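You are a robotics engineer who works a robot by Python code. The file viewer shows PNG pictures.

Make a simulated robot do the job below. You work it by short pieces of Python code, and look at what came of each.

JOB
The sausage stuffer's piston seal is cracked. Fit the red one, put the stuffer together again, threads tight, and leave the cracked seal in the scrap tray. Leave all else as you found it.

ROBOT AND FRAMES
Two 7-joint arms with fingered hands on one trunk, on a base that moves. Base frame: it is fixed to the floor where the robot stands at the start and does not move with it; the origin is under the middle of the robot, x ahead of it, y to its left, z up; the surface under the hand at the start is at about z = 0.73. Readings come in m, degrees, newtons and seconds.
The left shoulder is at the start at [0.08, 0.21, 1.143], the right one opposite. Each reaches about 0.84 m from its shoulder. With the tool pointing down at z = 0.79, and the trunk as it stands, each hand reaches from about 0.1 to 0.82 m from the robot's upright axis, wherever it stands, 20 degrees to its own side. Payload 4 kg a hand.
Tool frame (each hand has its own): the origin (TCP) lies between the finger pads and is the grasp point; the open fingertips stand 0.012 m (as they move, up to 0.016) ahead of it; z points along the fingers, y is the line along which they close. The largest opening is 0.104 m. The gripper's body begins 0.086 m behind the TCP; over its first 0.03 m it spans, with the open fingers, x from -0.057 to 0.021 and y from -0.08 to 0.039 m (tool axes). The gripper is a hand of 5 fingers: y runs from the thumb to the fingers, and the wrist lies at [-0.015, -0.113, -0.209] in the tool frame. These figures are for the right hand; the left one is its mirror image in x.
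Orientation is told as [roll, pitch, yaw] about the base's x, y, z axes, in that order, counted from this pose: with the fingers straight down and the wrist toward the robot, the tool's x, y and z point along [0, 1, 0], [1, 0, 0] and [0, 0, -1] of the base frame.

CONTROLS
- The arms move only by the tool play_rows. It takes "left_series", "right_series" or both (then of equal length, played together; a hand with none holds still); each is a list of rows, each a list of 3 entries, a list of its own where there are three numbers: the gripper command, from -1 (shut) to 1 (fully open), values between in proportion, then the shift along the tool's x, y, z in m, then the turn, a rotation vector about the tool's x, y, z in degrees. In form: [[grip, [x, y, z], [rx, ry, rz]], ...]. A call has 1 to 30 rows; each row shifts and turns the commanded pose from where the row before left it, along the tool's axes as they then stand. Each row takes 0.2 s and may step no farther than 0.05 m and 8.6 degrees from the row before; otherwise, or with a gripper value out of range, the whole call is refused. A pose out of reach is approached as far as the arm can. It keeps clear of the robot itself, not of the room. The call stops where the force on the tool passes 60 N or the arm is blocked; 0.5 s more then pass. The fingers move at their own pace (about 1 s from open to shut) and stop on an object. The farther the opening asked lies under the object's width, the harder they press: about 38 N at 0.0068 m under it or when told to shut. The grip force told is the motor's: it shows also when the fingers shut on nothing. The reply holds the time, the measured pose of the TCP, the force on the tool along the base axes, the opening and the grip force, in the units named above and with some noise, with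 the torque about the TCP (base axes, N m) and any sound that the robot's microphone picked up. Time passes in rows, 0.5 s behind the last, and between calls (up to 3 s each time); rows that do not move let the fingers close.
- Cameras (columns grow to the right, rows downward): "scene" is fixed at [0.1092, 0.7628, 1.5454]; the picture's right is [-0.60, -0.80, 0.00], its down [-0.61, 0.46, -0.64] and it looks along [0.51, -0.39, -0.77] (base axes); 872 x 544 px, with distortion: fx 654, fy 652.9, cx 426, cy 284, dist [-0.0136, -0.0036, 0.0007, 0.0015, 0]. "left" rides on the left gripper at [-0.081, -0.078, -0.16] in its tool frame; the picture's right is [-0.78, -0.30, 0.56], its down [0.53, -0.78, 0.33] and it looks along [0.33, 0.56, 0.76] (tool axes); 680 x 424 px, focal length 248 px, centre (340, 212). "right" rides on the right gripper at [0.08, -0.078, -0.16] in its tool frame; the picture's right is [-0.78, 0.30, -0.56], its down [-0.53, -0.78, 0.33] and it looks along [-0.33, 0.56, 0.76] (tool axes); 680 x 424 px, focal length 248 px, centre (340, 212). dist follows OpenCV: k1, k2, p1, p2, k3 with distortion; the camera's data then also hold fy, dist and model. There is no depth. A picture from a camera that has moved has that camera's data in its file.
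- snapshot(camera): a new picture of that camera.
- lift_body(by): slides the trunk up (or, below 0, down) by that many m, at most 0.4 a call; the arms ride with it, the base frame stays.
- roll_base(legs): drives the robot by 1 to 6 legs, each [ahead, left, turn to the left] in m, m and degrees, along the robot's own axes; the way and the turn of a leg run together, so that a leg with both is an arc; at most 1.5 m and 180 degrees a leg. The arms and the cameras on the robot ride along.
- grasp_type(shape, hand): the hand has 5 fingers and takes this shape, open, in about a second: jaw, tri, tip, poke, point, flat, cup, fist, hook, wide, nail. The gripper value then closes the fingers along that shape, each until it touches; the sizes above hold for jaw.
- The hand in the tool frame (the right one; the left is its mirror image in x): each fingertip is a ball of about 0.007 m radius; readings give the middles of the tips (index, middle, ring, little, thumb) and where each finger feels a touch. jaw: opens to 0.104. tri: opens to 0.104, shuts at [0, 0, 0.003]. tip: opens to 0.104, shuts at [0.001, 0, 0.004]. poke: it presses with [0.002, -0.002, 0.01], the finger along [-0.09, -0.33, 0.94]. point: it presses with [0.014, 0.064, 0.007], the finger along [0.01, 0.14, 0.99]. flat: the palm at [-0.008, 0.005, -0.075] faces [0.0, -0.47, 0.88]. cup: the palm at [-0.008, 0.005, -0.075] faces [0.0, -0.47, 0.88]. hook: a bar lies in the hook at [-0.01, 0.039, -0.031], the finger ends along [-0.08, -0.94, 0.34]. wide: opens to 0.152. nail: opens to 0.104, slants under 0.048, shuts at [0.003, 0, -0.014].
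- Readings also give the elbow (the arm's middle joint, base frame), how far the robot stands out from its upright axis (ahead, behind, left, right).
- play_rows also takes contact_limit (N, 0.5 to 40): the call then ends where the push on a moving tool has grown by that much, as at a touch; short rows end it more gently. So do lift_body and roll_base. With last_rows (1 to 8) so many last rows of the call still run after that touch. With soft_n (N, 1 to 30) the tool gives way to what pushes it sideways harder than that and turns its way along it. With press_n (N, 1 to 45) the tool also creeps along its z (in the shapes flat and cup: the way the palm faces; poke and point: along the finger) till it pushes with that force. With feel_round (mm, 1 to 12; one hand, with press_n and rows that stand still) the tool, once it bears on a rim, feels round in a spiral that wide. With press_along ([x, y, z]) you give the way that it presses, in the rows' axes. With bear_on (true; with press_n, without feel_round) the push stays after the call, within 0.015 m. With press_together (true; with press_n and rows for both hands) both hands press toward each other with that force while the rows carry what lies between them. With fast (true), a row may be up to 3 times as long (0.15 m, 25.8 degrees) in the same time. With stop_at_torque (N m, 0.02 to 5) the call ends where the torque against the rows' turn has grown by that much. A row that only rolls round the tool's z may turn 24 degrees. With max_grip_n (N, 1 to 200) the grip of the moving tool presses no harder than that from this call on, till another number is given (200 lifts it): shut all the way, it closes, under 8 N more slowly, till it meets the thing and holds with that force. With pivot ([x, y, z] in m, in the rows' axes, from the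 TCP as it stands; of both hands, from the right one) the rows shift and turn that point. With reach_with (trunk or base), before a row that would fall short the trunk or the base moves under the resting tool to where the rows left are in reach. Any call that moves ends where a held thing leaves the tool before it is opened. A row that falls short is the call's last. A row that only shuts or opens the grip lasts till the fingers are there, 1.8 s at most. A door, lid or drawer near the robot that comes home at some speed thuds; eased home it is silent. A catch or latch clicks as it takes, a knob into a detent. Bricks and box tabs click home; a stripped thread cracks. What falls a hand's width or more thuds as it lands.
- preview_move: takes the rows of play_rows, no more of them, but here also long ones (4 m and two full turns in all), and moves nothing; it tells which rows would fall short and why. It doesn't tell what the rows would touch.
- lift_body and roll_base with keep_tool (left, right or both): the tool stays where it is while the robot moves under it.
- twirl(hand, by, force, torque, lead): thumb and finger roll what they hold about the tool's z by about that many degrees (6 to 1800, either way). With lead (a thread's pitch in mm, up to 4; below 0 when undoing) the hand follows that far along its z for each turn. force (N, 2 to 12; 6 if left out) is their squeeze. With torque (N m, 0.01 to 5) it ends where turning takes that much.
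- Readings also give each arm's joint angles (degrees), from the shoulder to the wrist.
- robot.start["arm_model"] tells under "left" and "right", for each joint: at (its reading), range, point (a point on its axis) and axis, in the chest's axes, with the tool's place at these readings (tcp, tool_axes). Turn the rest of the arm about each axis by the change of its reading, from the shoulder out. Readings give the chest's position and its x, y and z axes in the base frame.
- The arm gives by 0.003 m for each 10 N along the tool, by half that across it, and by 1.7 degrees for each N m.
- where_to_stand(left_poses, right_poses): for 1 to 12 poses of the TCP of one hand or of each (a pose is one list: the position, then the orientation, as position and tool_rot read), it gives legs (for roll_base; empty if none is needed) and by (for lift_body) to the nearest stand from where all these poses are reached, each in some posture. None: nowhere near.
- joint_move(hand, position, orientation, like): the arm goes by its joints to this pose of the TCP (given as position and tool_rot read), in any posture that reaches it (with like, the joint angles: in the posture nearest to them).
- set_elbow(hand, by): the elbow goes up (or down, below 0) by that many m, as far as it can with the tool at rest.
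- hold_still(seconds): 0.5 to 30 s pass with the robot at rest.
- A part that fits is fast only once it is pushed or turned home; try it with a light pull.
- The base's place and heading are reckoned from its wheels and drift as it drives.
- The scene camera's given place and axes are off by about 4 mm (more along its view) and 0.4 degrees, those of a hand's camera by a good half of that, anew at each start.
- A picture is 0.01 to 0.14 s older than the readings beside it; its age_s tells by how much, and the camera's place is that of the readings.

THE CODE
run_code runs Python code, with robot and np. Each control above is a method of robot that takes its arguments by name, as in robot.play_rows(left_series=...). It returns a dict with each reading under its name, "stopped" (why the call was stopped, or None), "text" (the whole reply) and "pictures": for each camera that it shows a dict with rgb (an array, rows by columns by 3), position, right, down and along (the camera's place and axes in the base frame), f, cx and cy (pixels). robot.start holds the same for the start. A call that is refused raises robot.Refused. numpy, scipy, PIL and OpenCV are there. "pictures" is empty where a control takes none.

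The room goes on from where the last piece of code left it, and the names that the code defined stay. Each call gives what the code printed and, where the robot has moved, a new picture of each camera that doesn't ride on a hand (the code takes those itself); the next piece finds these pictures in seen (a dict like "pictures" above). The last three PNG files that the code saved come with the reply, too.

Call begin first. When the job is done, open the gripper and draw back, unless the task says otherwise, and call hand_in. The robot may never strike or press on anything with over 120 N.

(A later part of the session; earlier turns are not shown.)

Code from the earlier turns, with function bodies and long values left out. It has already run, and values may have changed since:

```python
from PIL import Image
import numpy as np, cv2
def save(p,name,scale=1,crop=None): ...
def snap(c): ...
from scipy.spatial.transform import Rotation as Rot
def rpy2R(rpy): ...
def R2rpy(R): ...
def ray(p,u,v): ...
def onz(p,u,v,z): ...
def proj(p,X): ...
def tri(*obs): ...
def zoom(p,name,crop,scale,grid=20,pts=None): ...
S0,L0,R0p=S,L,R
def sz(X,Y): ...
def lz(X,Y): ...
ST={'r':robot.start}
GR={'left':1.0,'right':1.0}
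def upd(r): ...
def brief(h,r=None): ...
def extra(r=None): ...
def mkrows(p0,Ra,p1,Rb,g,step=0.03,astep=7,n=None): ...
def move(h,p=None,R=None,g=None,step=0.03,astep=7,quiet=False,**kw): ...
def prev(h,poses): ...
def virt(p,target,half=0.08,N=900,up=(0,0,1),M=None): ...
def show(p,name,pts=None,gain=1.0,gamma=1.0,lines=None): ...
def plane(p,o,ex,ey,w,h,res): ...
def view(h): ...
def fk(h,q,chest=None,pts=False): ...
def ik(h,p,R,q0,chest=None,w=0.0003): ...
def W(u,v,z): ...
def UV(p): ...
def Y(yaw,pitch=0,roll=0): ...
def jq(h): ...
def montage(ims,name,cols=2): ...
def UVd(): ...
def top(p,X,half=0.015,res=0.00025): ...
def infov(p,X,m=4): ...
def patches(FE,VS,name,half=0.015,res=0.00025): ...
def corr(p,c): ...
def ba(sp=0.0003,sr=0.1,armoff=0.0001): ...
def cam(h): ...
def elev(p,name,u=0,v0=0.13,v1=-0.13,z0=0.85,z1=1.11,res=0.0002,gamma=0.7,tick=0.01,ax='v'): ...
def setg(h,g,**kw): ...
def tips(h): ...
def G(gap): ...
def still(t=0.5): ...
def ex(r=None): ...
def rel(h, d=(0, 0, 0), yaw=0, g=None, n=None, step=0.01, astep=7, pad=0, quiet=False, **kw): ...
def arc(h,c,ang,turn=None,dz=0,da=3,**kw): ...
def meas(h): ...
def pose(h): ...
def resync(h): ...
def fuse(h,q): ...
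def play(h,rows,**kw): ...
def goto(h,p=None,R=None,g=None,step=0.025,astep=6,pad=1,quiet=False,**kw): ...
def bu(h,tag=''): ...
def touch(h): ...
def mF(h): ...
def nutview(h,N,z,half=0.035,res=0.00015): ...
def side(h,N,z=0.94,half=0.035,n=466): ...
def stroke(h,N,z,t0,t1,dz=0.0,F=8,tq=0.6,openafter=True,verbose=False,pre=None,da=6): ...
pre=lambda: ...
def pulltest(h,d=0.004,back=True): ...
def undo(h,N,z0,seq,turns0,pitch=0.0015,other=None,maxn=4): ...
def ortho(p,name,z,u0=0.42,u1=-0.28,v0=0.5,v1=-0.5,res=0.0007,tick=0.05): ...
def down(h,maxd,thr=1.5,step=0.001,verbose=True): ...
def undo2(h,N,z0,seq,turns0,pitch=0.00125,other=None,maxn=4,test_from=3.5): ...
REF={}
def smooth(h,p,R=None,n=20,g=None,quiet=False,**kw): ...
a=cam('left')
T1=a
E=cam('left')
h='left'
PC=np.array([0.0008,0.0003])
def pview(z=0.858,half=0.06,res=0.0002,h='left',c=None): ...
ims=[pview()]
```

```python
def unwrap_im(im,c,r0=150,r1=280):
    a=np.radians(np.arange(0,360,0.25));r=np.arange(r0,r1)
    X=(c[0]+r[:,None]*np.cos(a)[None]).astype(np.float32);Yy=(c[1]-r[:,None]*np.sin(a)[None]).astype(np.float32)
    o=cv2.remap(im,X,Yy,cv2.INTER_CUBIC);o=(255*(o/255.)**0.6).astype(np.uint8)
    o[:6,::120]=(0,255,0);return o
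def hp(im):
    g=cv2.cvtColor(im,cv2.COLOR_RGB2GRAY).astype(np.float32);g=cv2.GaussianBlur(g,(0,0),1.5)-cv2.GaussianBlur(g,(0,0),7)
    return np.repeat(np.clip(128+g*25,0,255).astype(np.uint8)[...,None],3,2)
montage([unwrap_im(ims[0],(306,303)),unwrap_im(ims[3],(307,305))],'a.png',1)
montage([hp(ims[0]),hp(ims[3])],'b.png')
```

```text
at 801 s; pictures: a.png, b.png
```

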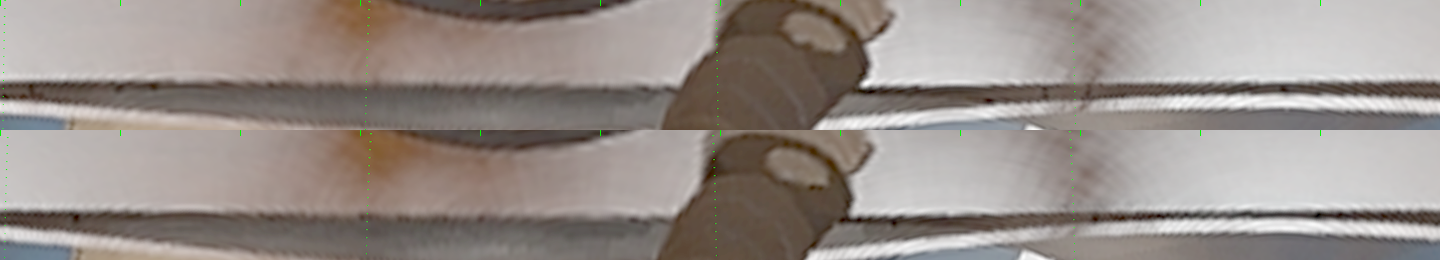

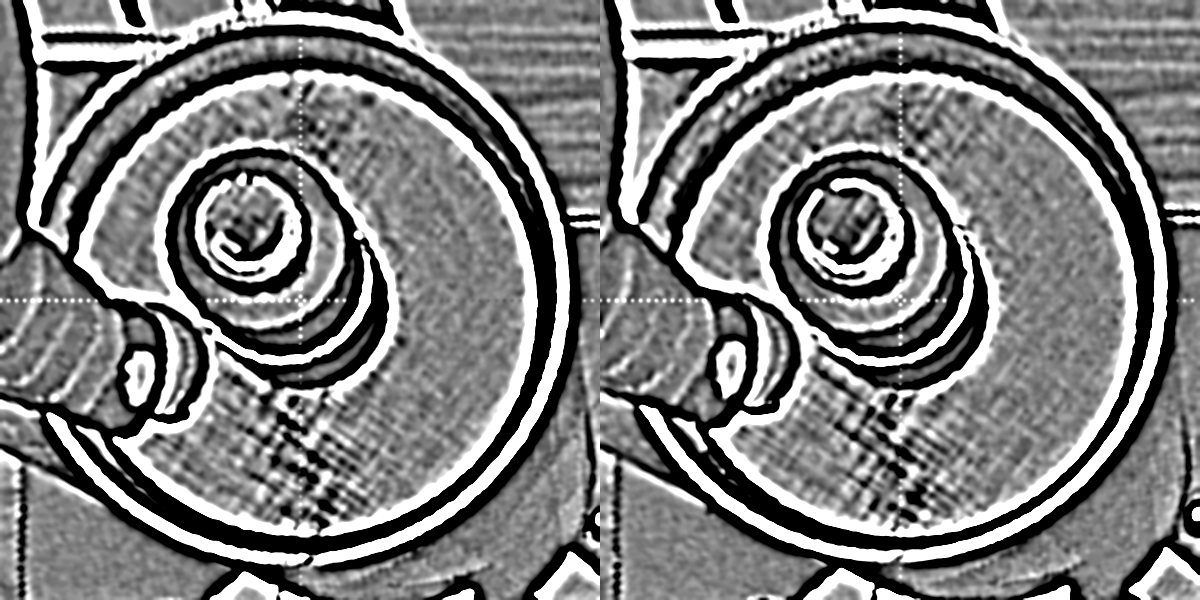

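```python
def gapview(h='left',z=0.854,r0=0.042,r1=0.056,c=None,p=None):
    p=p or cam(h);c=PC if c is None else c
    a=np.radians(np.arange(0,360,0.25));r=np.arange(r0,r1,0.0002);U_,V_=UVd()
    X=W(*c,z)+r[:,None,None]*(np.cos(a)[None,:,None]*(-V_)+np.sin(a)[None,:,None]*U_)
    uv=proj(p,X.reshape(-1,3)).reshape(len(r),len(a),2).astype(np.float32)
    o=cv2.remap(p['rgb'],uv[...,0],uv[...,1],cv2.INTER_CUBIC);o=(255*np.clip(o/160.,0,1)**0.7).astype(np.uint8)
    o[:6,::120]=(0,255,0);return o
goto(h,W(0.03,0.04,0.96),Y(-10),quiet=True);g1=gapview()
goto(h,W(*PC,0.92),Y(-10),quiet=True);g2=gapview()
goto(h,W(*PC,0.886),Y(-30),step=0.005,contact_limit=4,quiet=True)
setg(h,G(0.04));setg(h,-1,max_grip_n=25);still(0.6);bu(h);print(mF(h),touch(h))
for i in range(10):
    rel(h,(0,0,-0.001),n=1,pad=3,quiet=True);print(round(pose(h)[0][2],4),mF(h),ST['r'][h+'_gripper_force'],touch(h))
    if mF(h)[2]>14:break
im=pview(0.885)
montage([g1,g2],'a.png',1);Image.fromarray(im).save('b.png')
```

```text
l uvz [0.0011 0.0004 0.8865] d [0.9 0.1 1.5] rp [-0.1  0. ] th -29.6 F [1.2 1.  0.2] M [ 0.01 -0.03  0.  ] gap 0.0212 gf 18.5 
[ 1.27 -0.32  0.33] [[-0.0075, 0.0118, 0.0042], [0.0085, 0.0089, 0.0043], None, None, [-0.0012, -0.0186, 0.0038]]
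0.8857 [1.43 0.26 2.09] 24.9 [[-0.0089, 0.0104, 0.0041], [0.0078, 0.0084, 0.0031], None, None, [-0.0004, -0.0178, 0.0023]]
0.8849 [0.35 1.27 4.8 ] 24.8 [[-0.0082, 0.0096, 0.0042], [0.008, 0.0089, 0.0027], None, None, [-0.0003, -0.0175, 0.002]]
0.8839 [1.08 0.83 5.79] 24.6 [[-0.0083, 0.0117, 0.0039], [0.0061, 0.0093, 0.0054], None, None, [-0.0015, -0.019, 0.0033]]
0.883 [0.79 2.35 7.39] 25.2 [[-0.0078, 0.0108, 0.0039], [0.0048, 0.0083, 0.0053], None, None, [-0.0018, -0.0187, 0.0038]]
0.882 [0.27 1.47 9.19] 25.0 [[-0.0083, 0.0109, 0.004], [0.0071, 0.009, 0.0042], None, None, [-0.0019, -0.0179, 0.0034]]
0.8812 [0.33 0.98 9.1 ] 25.1 [[-0.0015, 0.0111, 0.0038], [0.0075, 0.0077, 0.0044], None, None, [-0.0009, -0.0194, 0.0033]]
0.8803 [-0.26  1.12 10.48] 24.8 [[-0.007, 0.0111, 0.0042], [0.0069, 0.0083, 0.0036], None, None, [-0.0033, -0.0184, 0.0017]]
0.8794 [-0.6   0.77 12.17] 24.7 [[-0.0038, 0.011, 0.004], [0.0057, 0.0086, 0.0053], None, None, [-0.0014, -0.0194, 0.0027]]
0.8786 [-1.69  0.49 13.38] 25.0 [[-0.0042, 0.0102, 0.0037], [0.0057, 0.009, 0.0053], None, None, [0.0004, -0.0187, 0.0019]]
0.881 [-0.83  0.11 13.69] 24.9 [[-0.0047, 0.0101, 0.003], [0.0065, 0.0083, 0.0045], None, None, [0.001, -0.0184, 0.0017]]
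at 819 s; pictures: scene, a.png, b.png
```

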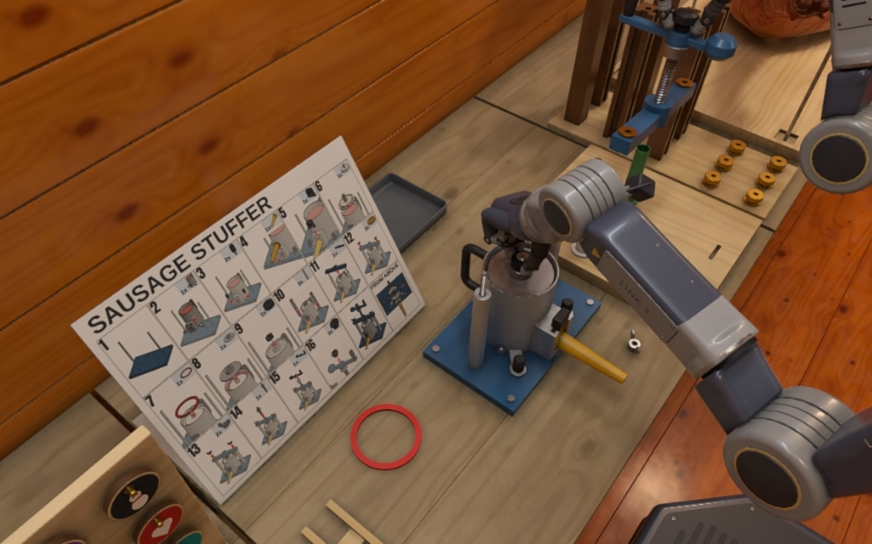

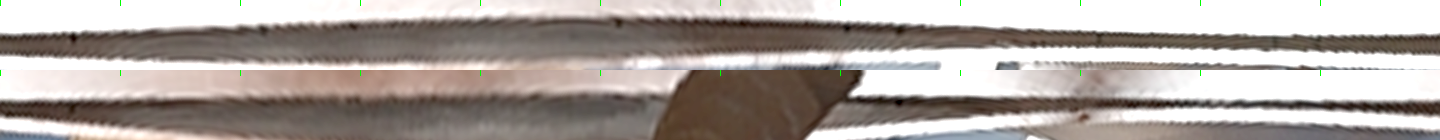

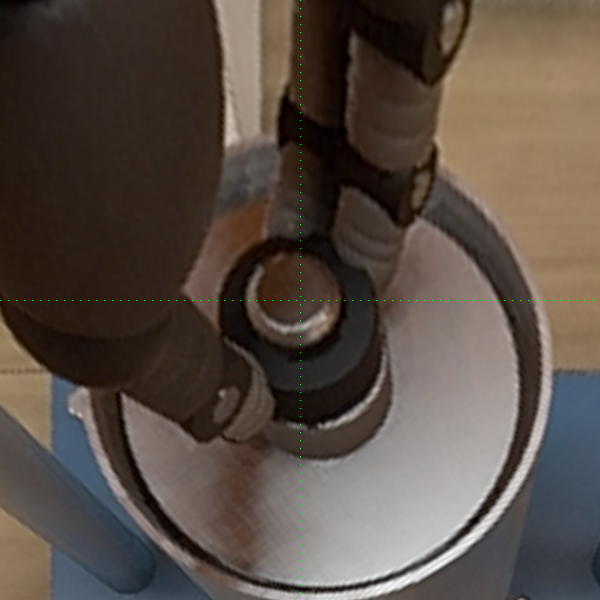

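```python
for i in range(10):
    r=rel(h,yaw=5,astep=2.5,stop_at_torque=0.8,quiet=True);bu(h)
    if r['stopped']:break
print(touch(h))
rel(h,(0,0,0.005),n=3,quiet=True)
setg(h,G(0.05));resync(h);goto(h,W(*PC,0.93),Y(-10),quiet=True)
goto(h,W(0.03,0.04,0.96),Y(-10),quiet=True);g3=gapview()
montage([g1,g3],'a.png',1)
```

```text
l uvz [ 0.0034 -0.0009  0.8807] d [-1.3  0.8  2.7] rp [ 0.2 -0.5] th -24.8 F [-0.7 -0.3 13.3] M [ 0.   -0.02 -0.04] gap 0.018 gf 25.0 
 l uvz [ 0.0035 -0.0007  0.8806] d [0.6 1.  3.4] rp [-0.1 -0.5] th -20.0 F [ 0.3  1.5 12.4] M [ 0.02 -0.01  0.02] gap 0.0168 gf 25.1 
 l uvz [ 0.0035 -0.0007  0.8805] d [-0.   0.5  3.7] rp [ 0.4 -0.6] th -15.0 F [-0.3  3.2 13.2] M [-0.01  0.06 -0.11] gap 0.0166 gf 25.5 
 l uvz [ 0.0035 -0.0007  0.8805] d [-0.2  0.8  3.7] rp [ 0.3 -0.6] th -10.2 F [ 0.4  3.1 14.5] M [ 0.   -0.02 -0.18] gap 0.0165 gf 25.2 
 l uvz [ 0.0034 -0.0004  0.8805] d [-0.3  2.5  3.9] rp [ 0.1 -0.4] th -5.4 F [-0.   5.4 12.2] M [-0.03 -0.01 -0.19] gap 0.0164 gf 25.3 
 l uvz [ 0.0034 -0.0002  0.8805] d [-0.5  2.4  3.9] rp [ 0.1 -0.5] th -0.2 F [-0.3  6.  13.4] M [-0.04 -0.02 -0.16] gap 0.0164 gf 25.0 
 l uvz [ 0.0034 -0.0001  0.8805] d [-0.3  2.5  3.9] rp [ 0.1 -0.6] th 4.8 F [-0.7  7.1 13.2] M [-0.01 -0.03 -0.2 ] gap 0.0165 gf 25.0 
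 l uvz [0.0033 0.0001 0.8805] d [-0.5  2.6  3.9] rp [ 0.3 -0.4] th 10.3 F [-2.3  5.1 13.6] M [-0.02 -0.04 -0.12] gap 0.0165 gf 24.9 
 l uvz [0.0033 0.0003 0.8805] d [-0.7  2.7  4. ] rp [ 0.2 -0.5] th 15.0 F [-3.   5.1 13.2] M [ 0.01 -0.07 -0.18] gap 0.0165 gf 25.6 
 l uvz [0.0031 0.0005 0.8804] d [-2.7  3.   3.3] rp [ 0.3 -0.3] th 19.6 F [-2.5  7.6 14.1] M [ 0.08 -0.08 -0.19] gap 0.0165 gf 24.8 
[[-0.0079, 0.0099, 0.0022], [0.0069, 0.0078, 0.0072], None, None, [-0.0014, -0.0186, 0.002]]
at 834 s; pictures: scene, a.png
```

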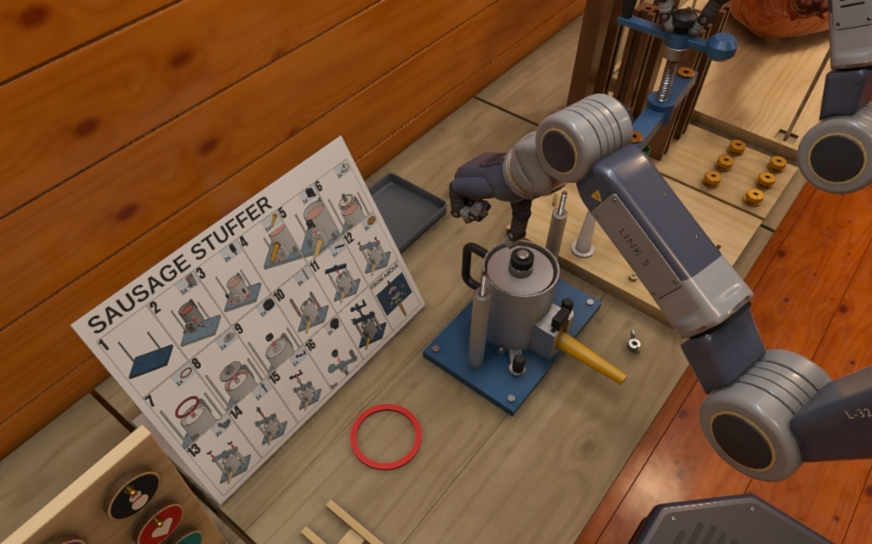

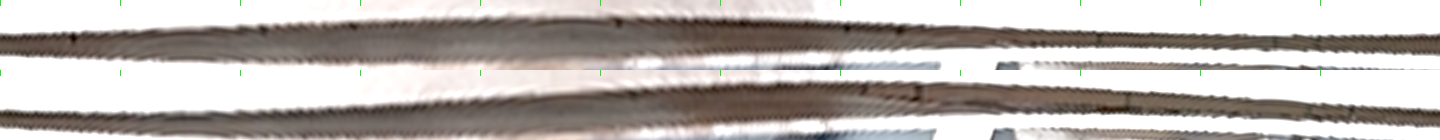

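```python
a=cam('left');i1=top(a,W(0,0,0.864),0.07,0.0002);i0=top(T1,W(0,0,0.864),0.07,0.0002);i2=top(a,W(0,0,0.8925),0.07,0.0002)
for im in (i0,i1,i2): im[350,::6]=(0,255,0);im[::6,350]=(0,255,0)
montage([i0,i1,i2],'b.png',3)
s=snap('scene')
A_=np.array(Image.fromarray(S0['rgb']).crop((440,220,640,400)).resize((800,720),Image.BICUBIC));B_=np.array(Image.fromarray(s['rgb']).crop((440,220,640,400)).resize((800,720),Image.BICUBIC))
montage([A_,B_],'a.png')
```

```text
at 834 s; pictures: a.png
```

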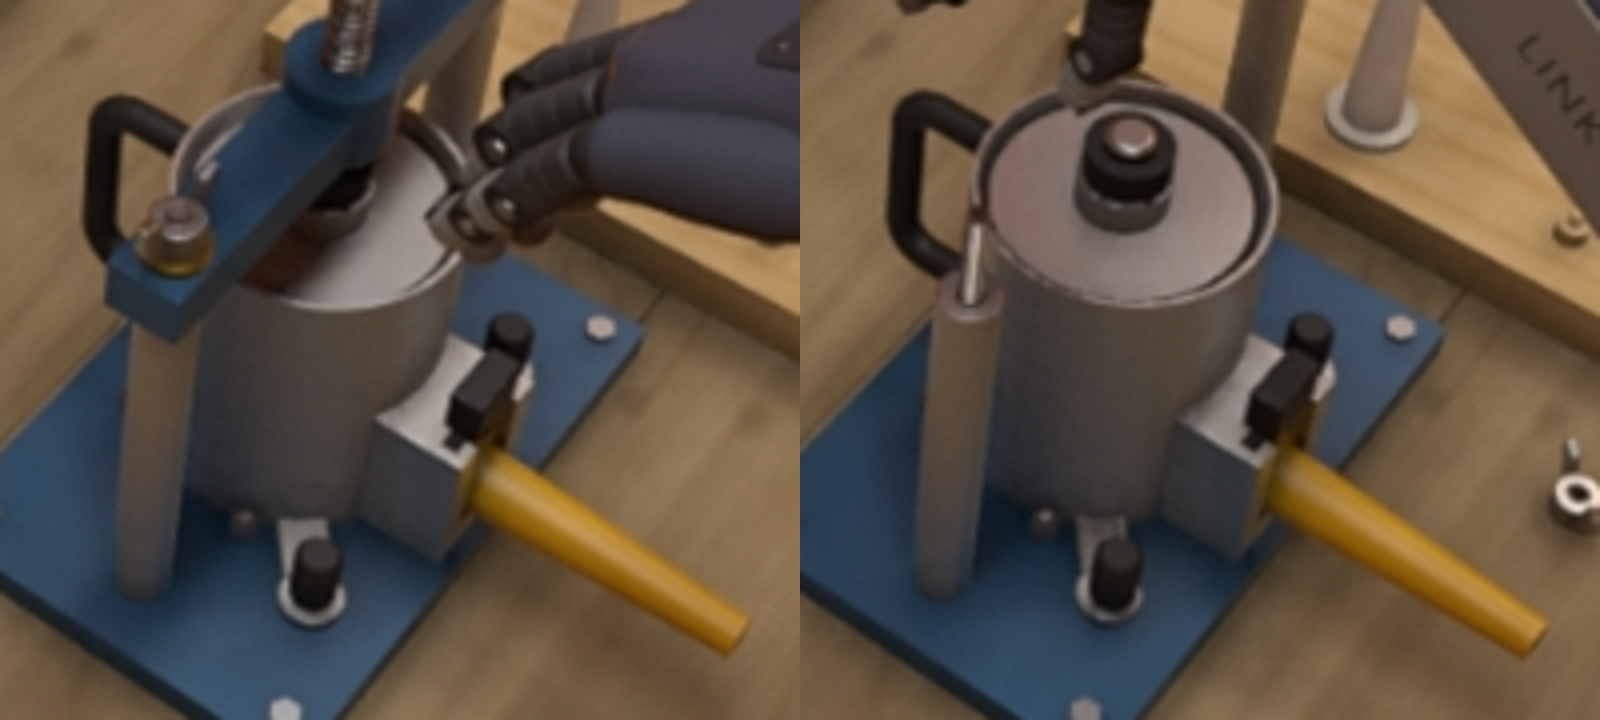

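```python
montage([i0,i1],'b.png',2)
goto(h,W(-0.10,0.11,0.975),Y(-10,-20),g=-0.6,quiet=True)
goto(h,W(-0.08,0.10,0.86),Y(-8,-42),quiet=True)
E2=cam('left')
a=elev(E,None,v0=0.11,v1=-0.11,z0=0.70,z1=0.91,res=0.00025,tick=0.01);b=elev(E2,None,v0=0.11,v1=-0.11,z0=0.70,z1=0.91,res=0.00025,tick=0.01)
montage([a,b],'a.png')
```

```text
at 838 s; pictures: scene, b.png, a.png
```

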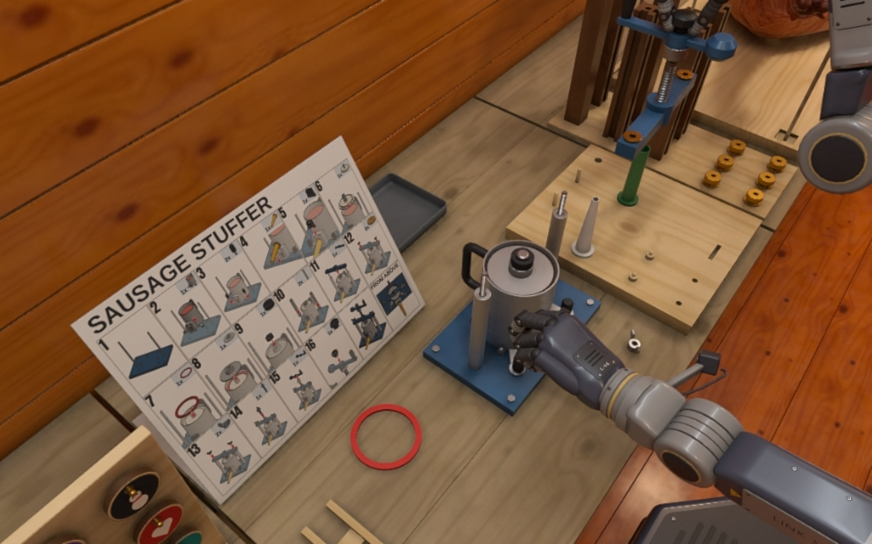

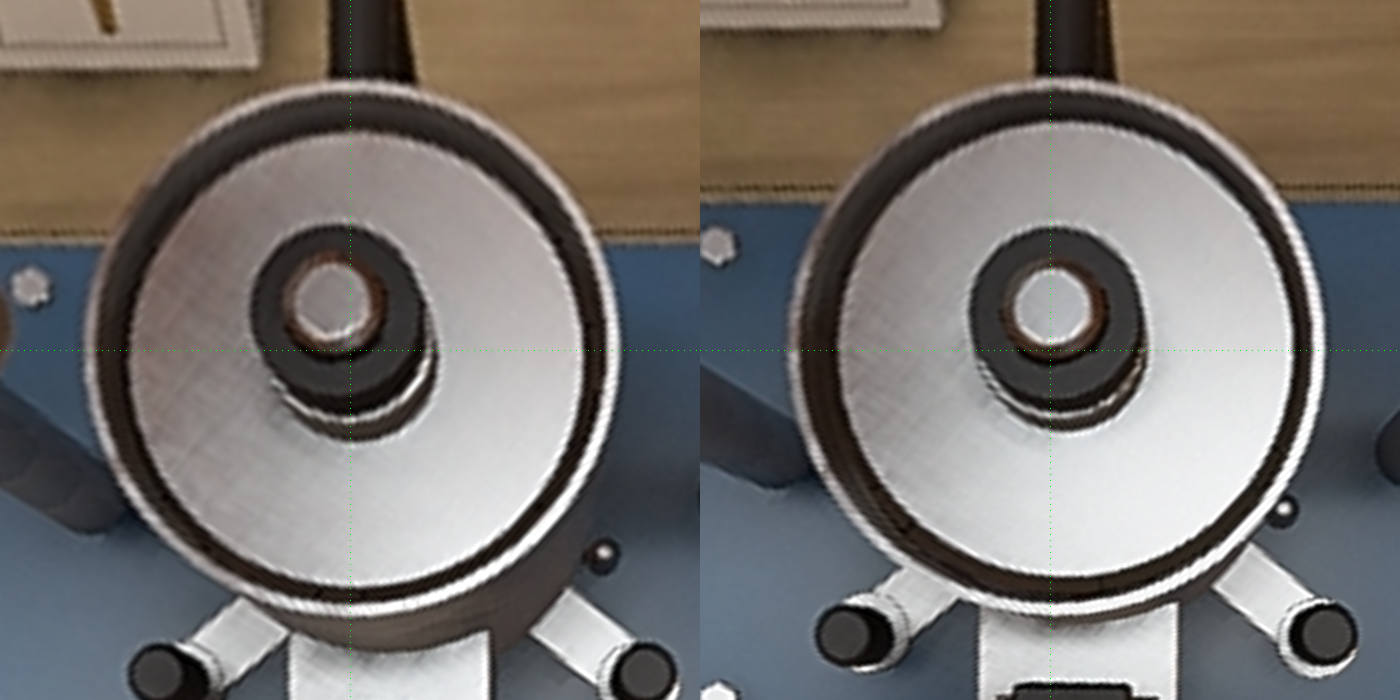

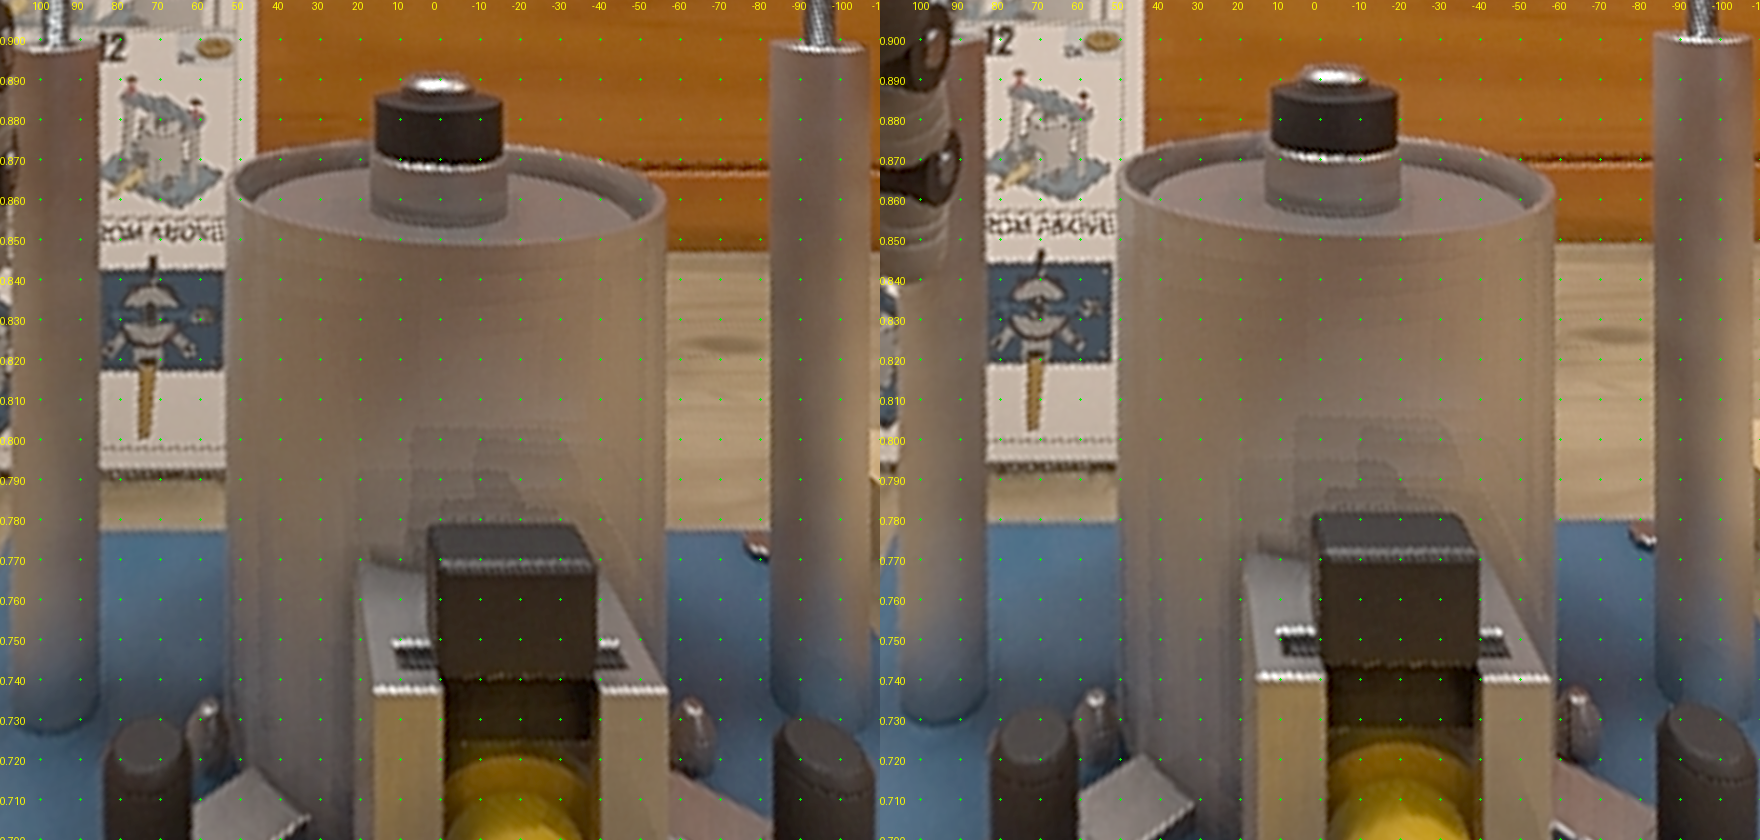

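```python
def barview(p,tcp,half=0.14):
    uv=UV(tcp);return ortho(p,None,tcp[2]-1.0469+0.925,u0=uv[0]+0.1,u1=uv[0]-0.1,v0=uv[1]+0.14,v1=uv[1]-0.14,res=0.0004,tick=0.02)
b1=cam('right');still(10);b2=cam('right')
montage([barview(REF['out'][2],REF['out'][0][0]),barview(REF['aside'][1],REF['aside'][0][0]),barview(b1,pose('right')[0]),barview(b2,pose('right')[0])],'a.png');bu('right');print(touch('right'));tips('right')
```

```text
r uvz [-0.0301 -0.2903  1.1152] d [ 0.7  1.  -2.1] rp [0.1 0.1] th 0.1 F [ 0.   0.2 -8.6] M [-0.02 -0.03  0.02] gap 0.0148 gf 21.6 
[[0.0068, 0.0163, 0.0036], [-0.0081, 0.0123, 0.0041], None, None, [-0.0004, -0.0148, -0.0017]]
  tips [[0.009, 0.0144, 0.0031], [-0.0093, 0.0117, 0.0031], [-0.0252, -0.0041, -0.065], [-0.0356, -0.0063, -0.0697], [-0.0004, -0.0157, 0.001]] gap 0.0148
at 848 s; pictures: scene, a.png
```

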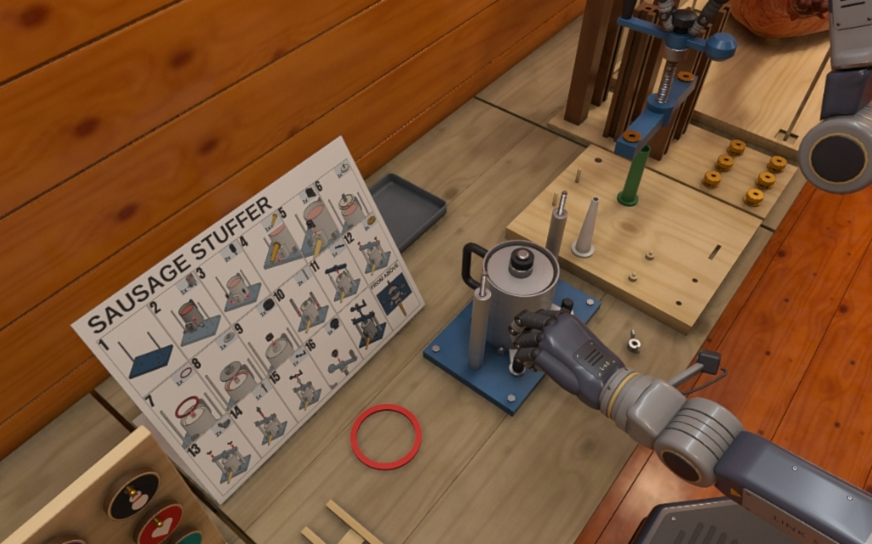

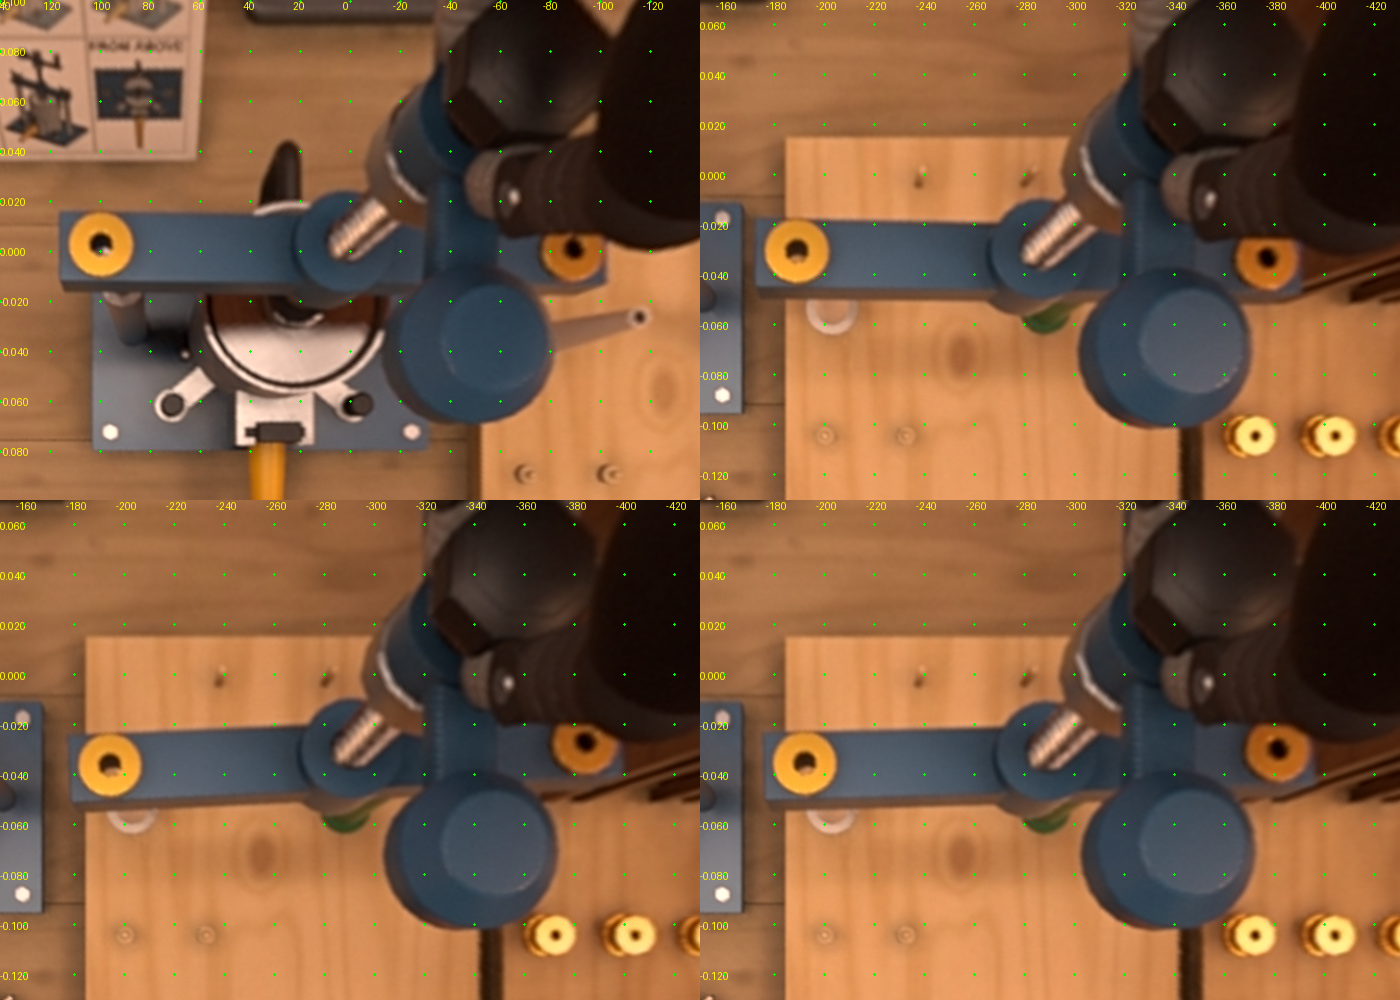

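```python
goto(h,W(-0.10,0.11,0.97),Y(-10,-20),quiet=True)
goto(h,W(0.03,0.04,0.96),Y(-10),g=G(0.05),quiet=True);a=cam('left');g3=gapview(p=a)
i2=top(a,W(0,0,0.893),0.03,0.0001);i2[300,::6]=(0,255,0);i2[::6,300]=(0,255,0)
PC=np.array([0.0010,-0.0012])
def pstroke(z,t0,t1,press=0.003,F=12,dz=0.0,tq=0.6,release=True,n=3):
    goto(h,W(*PC,max(z,pose(h)[0][2])),Y(t0),g=G(0.05),astep=8,quiet=True)
    goto(h,W(*PC,z),Y(t0),step=0.006,quiet=True)
    setg(h,G(0.04));setg(h,-1,max_grip_n=F)
    if press: rel(h,(0,0,-press),n=2,pad=3,quiet=True)
    bu(h,'start')
    for i in range(n):
        r=rel(h,(0,0,dz/n),yaw=(t1-t0)/n,astep=6,stop_at_torque=tq,quiet=True);bu(h,'     ')
        if 'sound' in r['text']: ex()
        if r['stopped']: break
    if press: rel(h,(0,0,press),n=2,quiet=True)
    if release: setg(h,G(0.05))
    return r
goto(h,W(*PC,0.93),Y(-50),quiet=True)
pstroke(0.885,-95,40)
goto(h,W(*PC,0.93),Y(0),quiet=True);goto(h,W(0.03,0.04,0.96),Y(-10),quiet=True);g4=gapview()
montage([g3,g4],'a.png',1);Image.fromarray(i2).save('b.png')
```

```text
start l uvz [ 0.0011 -0.0013  0.8825] d [ 0.8 -1.   1.7] rp [ 0.  -0.2] th -94.8 F [-1.3 -0.3  4.9] M [-0.01  0.07  0.04] gap 0.0224 gf 11.8 
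      l uvz [ 0.0013 -0.0013  0.8825] d [ 0.8 -0.4  1.4] rp [-0.1 -0.4] th -50.4 F [ 0.2 -0.7  4.5] M [-0.04  0.04 -0.11] gap 0.0214 gf 12.1 
      l uvz [ 0.0015 -0.0013  0.8827] d [0.5 0.1 1.6] rp [-0.1 -0.4] th -5.4 F [-0.3 -0.8  3.1] M [-0.06  0.   -0.06] gap 0.0214 gf 12.5 
      l uvz [ 0.0015 -0.0011  0.8827] d [0.3 0.3 1.1] rp [ 0.  -0.7] th 39.8 F [-0.2 -1.1  3.4] M [ 0.03 -0.02 -0.08] gap 0.0226 gf 12.0
at 873 s; pictures: scene, a.png, b.png
```

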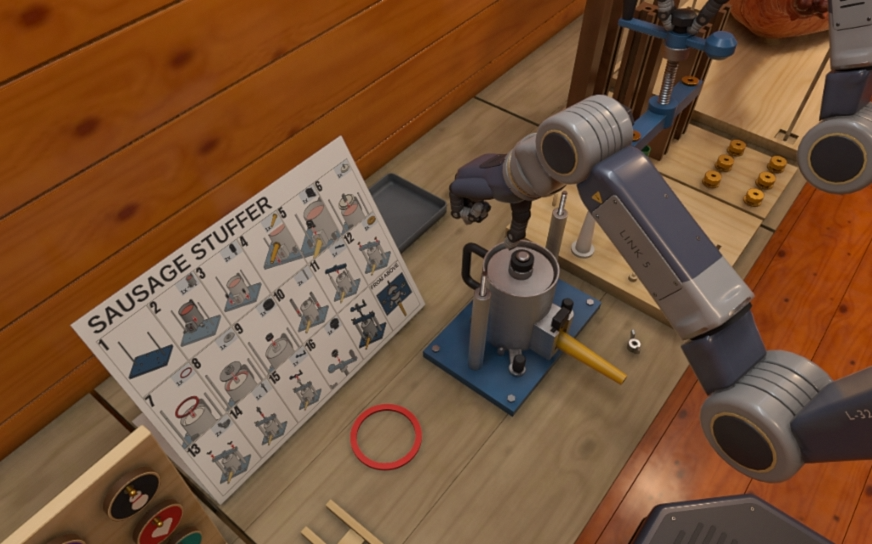

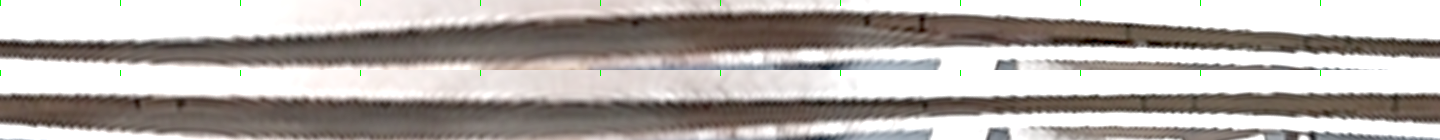

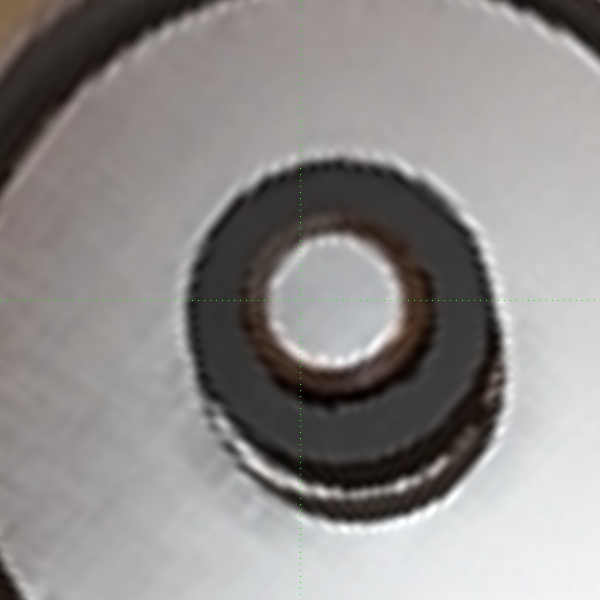

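```python
def studview(z=0.893):
    a=cam('left');i=top(a,W(0,0,z),0.03,0.00015);i=(255*(i/255.)**0.6).astype(np.uint8);i[200,::6]=(0,255,0);i[::6,200]=(0,255,0);return i
PC=np.array([0.0010,-0.0005])
gs=[g4];ss=[studview()]
for k in range(2):
    goto(h,W(*PC,0.93),Y(-50),quiet=True)
    pstroke(0.887+0.0005*k,-95,40,press=0.0055,F=15,dz=0.0005)
    goto(h,W(*PC,0.93),Y(0),quiet=True);ss.append(studview());goto(h,W(0.03,0.04,0.96),Y(-10),quiet=True);gs.append(gapview());ss.append(studview())
montage(gs,'a.png',1);montage(ss,'b.png',3)
```

```text
start l uvz [ 0.0007 -0.0003  0.8819] d [-0.3 -0.3  3.9] rp [ 0.1 -0.4] th -94.8 F [-1.1  1.4  7.6] M [ 0.01  0.02 -0.06] gap 0.0242 gf 15.0 
      l uvz [0.0008 0.     0.8824] d [0.6 1.6 3. ] rp [ 0.  -0.2] th -50.2 F [1.5 0.7 4.5] M [ 0.04  0.03 -0.09] gap 0.0239 gf 14.8 
      l uvz [0.0009 0.0003 0.8826] d [-0.   2.   1.8] rp [-0.1 -0.3] th -5.4 F [-3.5  4.9  5.8] M [ 0.01  0.06 -0.17] gap 0.0228 gf 15.1 
      l uvz [0.0007 0.0004 0.8827] d [-2.1  1.1  1.9] rp [ 0.5 -0.4] th 39.6 F [-6.2  1.8  7.4] M [-0.05  0.04 -0.19] gap 0.0227 gf 14.8 
start l uvz [ 0.0007 -0.0005  0.882 ] d [0.3 0.4 3.9] rp [0. 0.] th -94.8 F [-0.1  1.3  7. ] M [-0.01 -0.02  0.05] gap 0.0264 gf 15.2 
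      l uvz [ 0.0007 -0.0004  0.8823] d [-0.1  0.7  2.2] rp [-0.1 -0.2] th -50.2 F [-1.5  1.3  6.5] M [-0.01 -0.01 -0.13] gap 0.0255 gf 15.1 
      l uvz [ 0.0008 -0.0006  0.8825] d [-0.2 -1.   1.8] rp [ 0.3 -0.3] th -5.5 F [-4.1  1.8  5.5] M [-0.04  0.02 -0.16] gap 0.0248 gf 14.5 
      l uvz [ 0.0005 -0.0007  0.8825] d [-1.8 -0.1  1.1] rp [ 0.  -0.3] th 39.4 F [-3.8  0.9  4.6] M [-0.02 -0.01 -0.15] gap 0.0248 gf 15.1
at 914 s; pictures: scene, a.png, b.png
```

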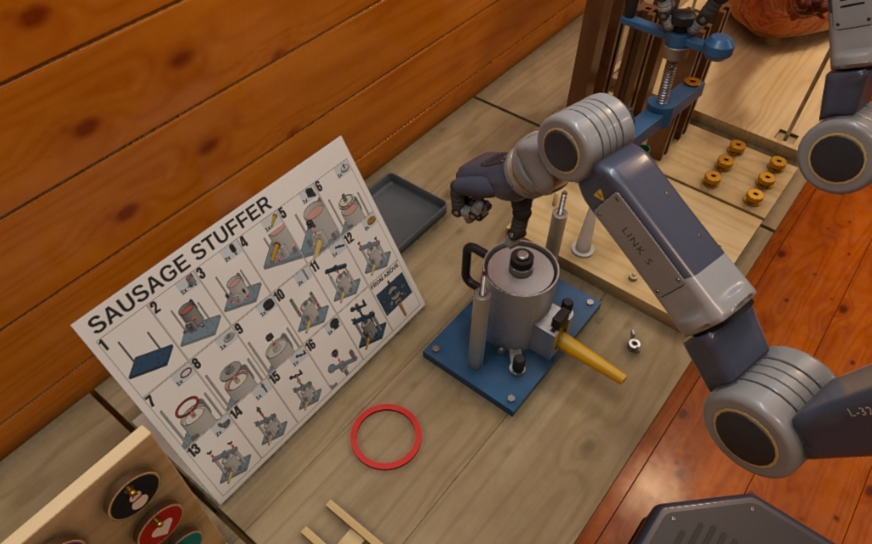

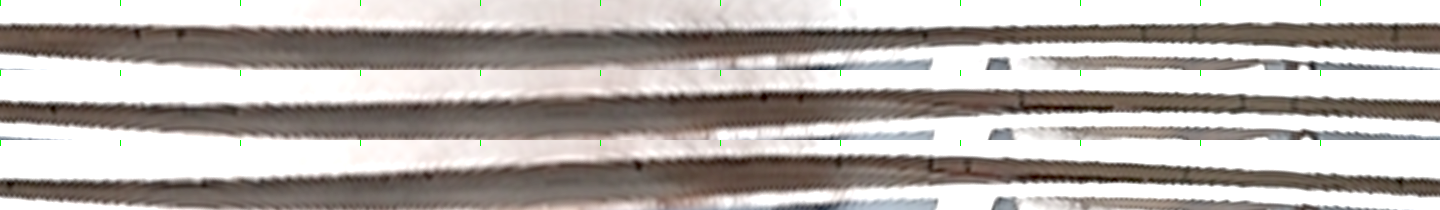

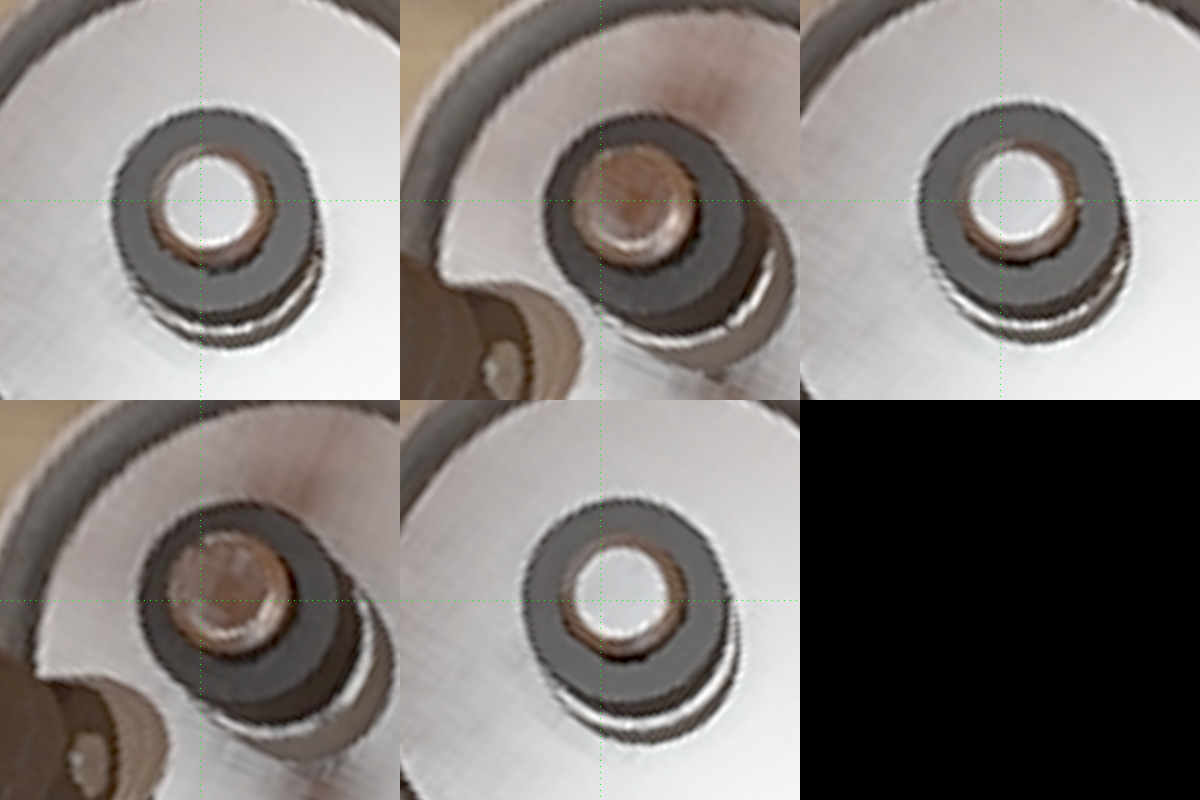

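```python
def sidelook(z=0.83):
    g=GR[h]
    goto(h,W(-0.10,0.11,0.975),Y(-10,-20),quiet=True)
    goto(h,W(-0.09,0.10,z),Y(-8,-46),quiet=True)
    E=cam('left')
    goto(h,W(-0.10,0.11,0.975),Y(-10,-20),quiet=True)
    return E
E3=sidelook()
montage([elev(e,None,v0=0.035,v1=-0.035,z0=0.845,z1=0.905,res=0.00012,tick=0.005) for e in (E,E2,E3)],'a.png',3)
```

```text
at 920 s; pictures: scene, a.png
```

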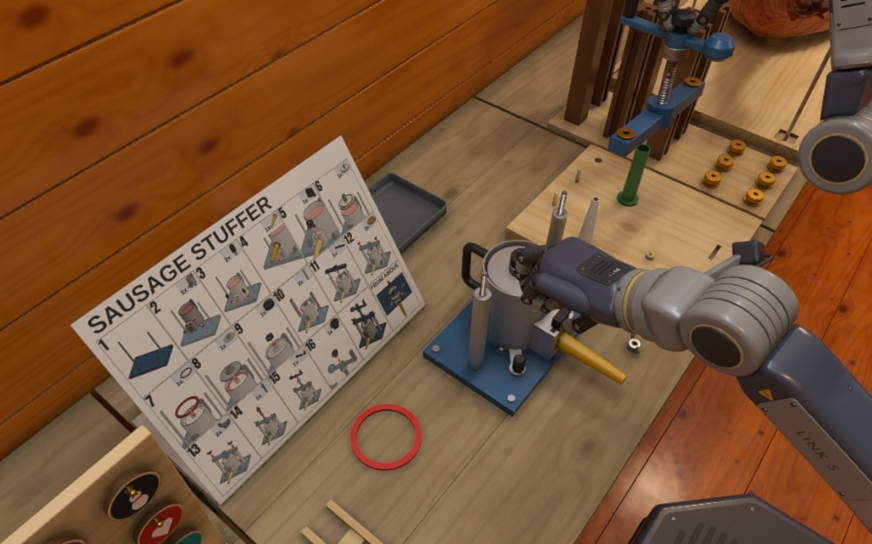

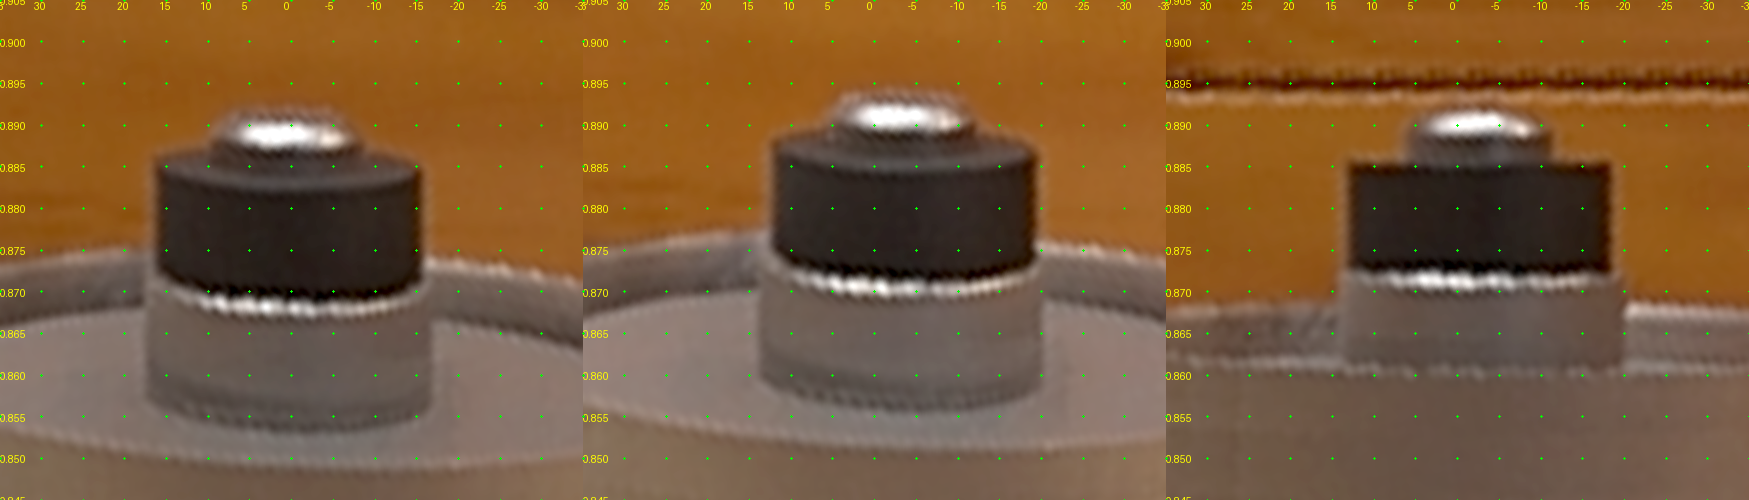

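```python
PC=np.array([0.0012,-0.002])
goto(h,W(-0.02,0.02,0.97),Y(-10),quiet=True)
goto(h,W(*PC,0.92),Y(-20),quiet=True)
goto(h,W(*PC,0.883),Y(-20),step=0.006,quiet=True)
setg(h,G(0.04));setg(h,-1,max_grip_n=15);still(0.6);bu(h);print(mF(h),touch(h));ims=[pview(0.864)]
for i in range(6):
    rel(h,(0,0,0.0015),n=2,pad=4,quiet=True);print(round(pose(h)[0][2],4),mF(h),ST['r'][h+'_gripper_force'],touch(h))
    if mF(h)[2]<-8:break
ims.append(pview(0.864));montage(ims,'a.png')
s=snap('scene');zoom(s,'b.png',(450,190,600,340),5,grid=0)
```

```text
l uvz [ 0.0011 -0.0024  0.8827] d [-0.3 -1.3 -0.9] rp [0.  0.1] th -19.8 F [-0.1 -0.7 -0.3] M [ 0.    0.   -0.03] gap 0.0246 gf 12.3 
[-0.38 -0.22  0.25] [[-0.0058, 0.0121, 0.0032], [0.0088, 0.0138, 0.0038], None, None, [-0.0007, -0.0149, 0.0026]]
0.8843 [ 0.29 -0.47 -1.59] 14.4 [[-0.0045, 0.0122, 0.0032], [0.009, 0.0135, 0.0039], None, None, [-0.0001, -0.0152, 0.0039]]
0.8858 [-0.14 -0.17 -2.31] 14.4 [[-0.006, 0.0118, 0.0042], [0.0096, 0.0142, 0.0047], None, None, [0.0009, -0.0148, 0.0023]]
0.8871 [ 0.03 -0.05 -2.8 ] 14.8 [[-0.006, 0.0114, 0.003], [0.0096, 0.0143, 0.0045], None, None, [0.0013, -0.0147, 0.0033]]
0.8884 [ 0.22 -0.16 -2.34] 15.2 [[-0.0057, 0.0117, 0.0042], [0.0094, 0.014, 0.0041], None, None, [0.0012, -0.0147, 0.0036]]
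0.8898 [-0.28  0.13 -2.68] 15.5 [[-0.006, 0.0125, 0.0038], [0.0089, 0.0137, 0.0036], None, None, [0.0007, -0.015, 0.0038]]
0.8912 [-0.26 -0.14 -2.27] 15.4 [[-0.0062, 0.0113, 0.0044], [0.0091, 0.0146, 0.0033], None, None, [0.0016, -0.0149, 0.003]]
at 935 s; pictures: scene, a.png, b.png
```

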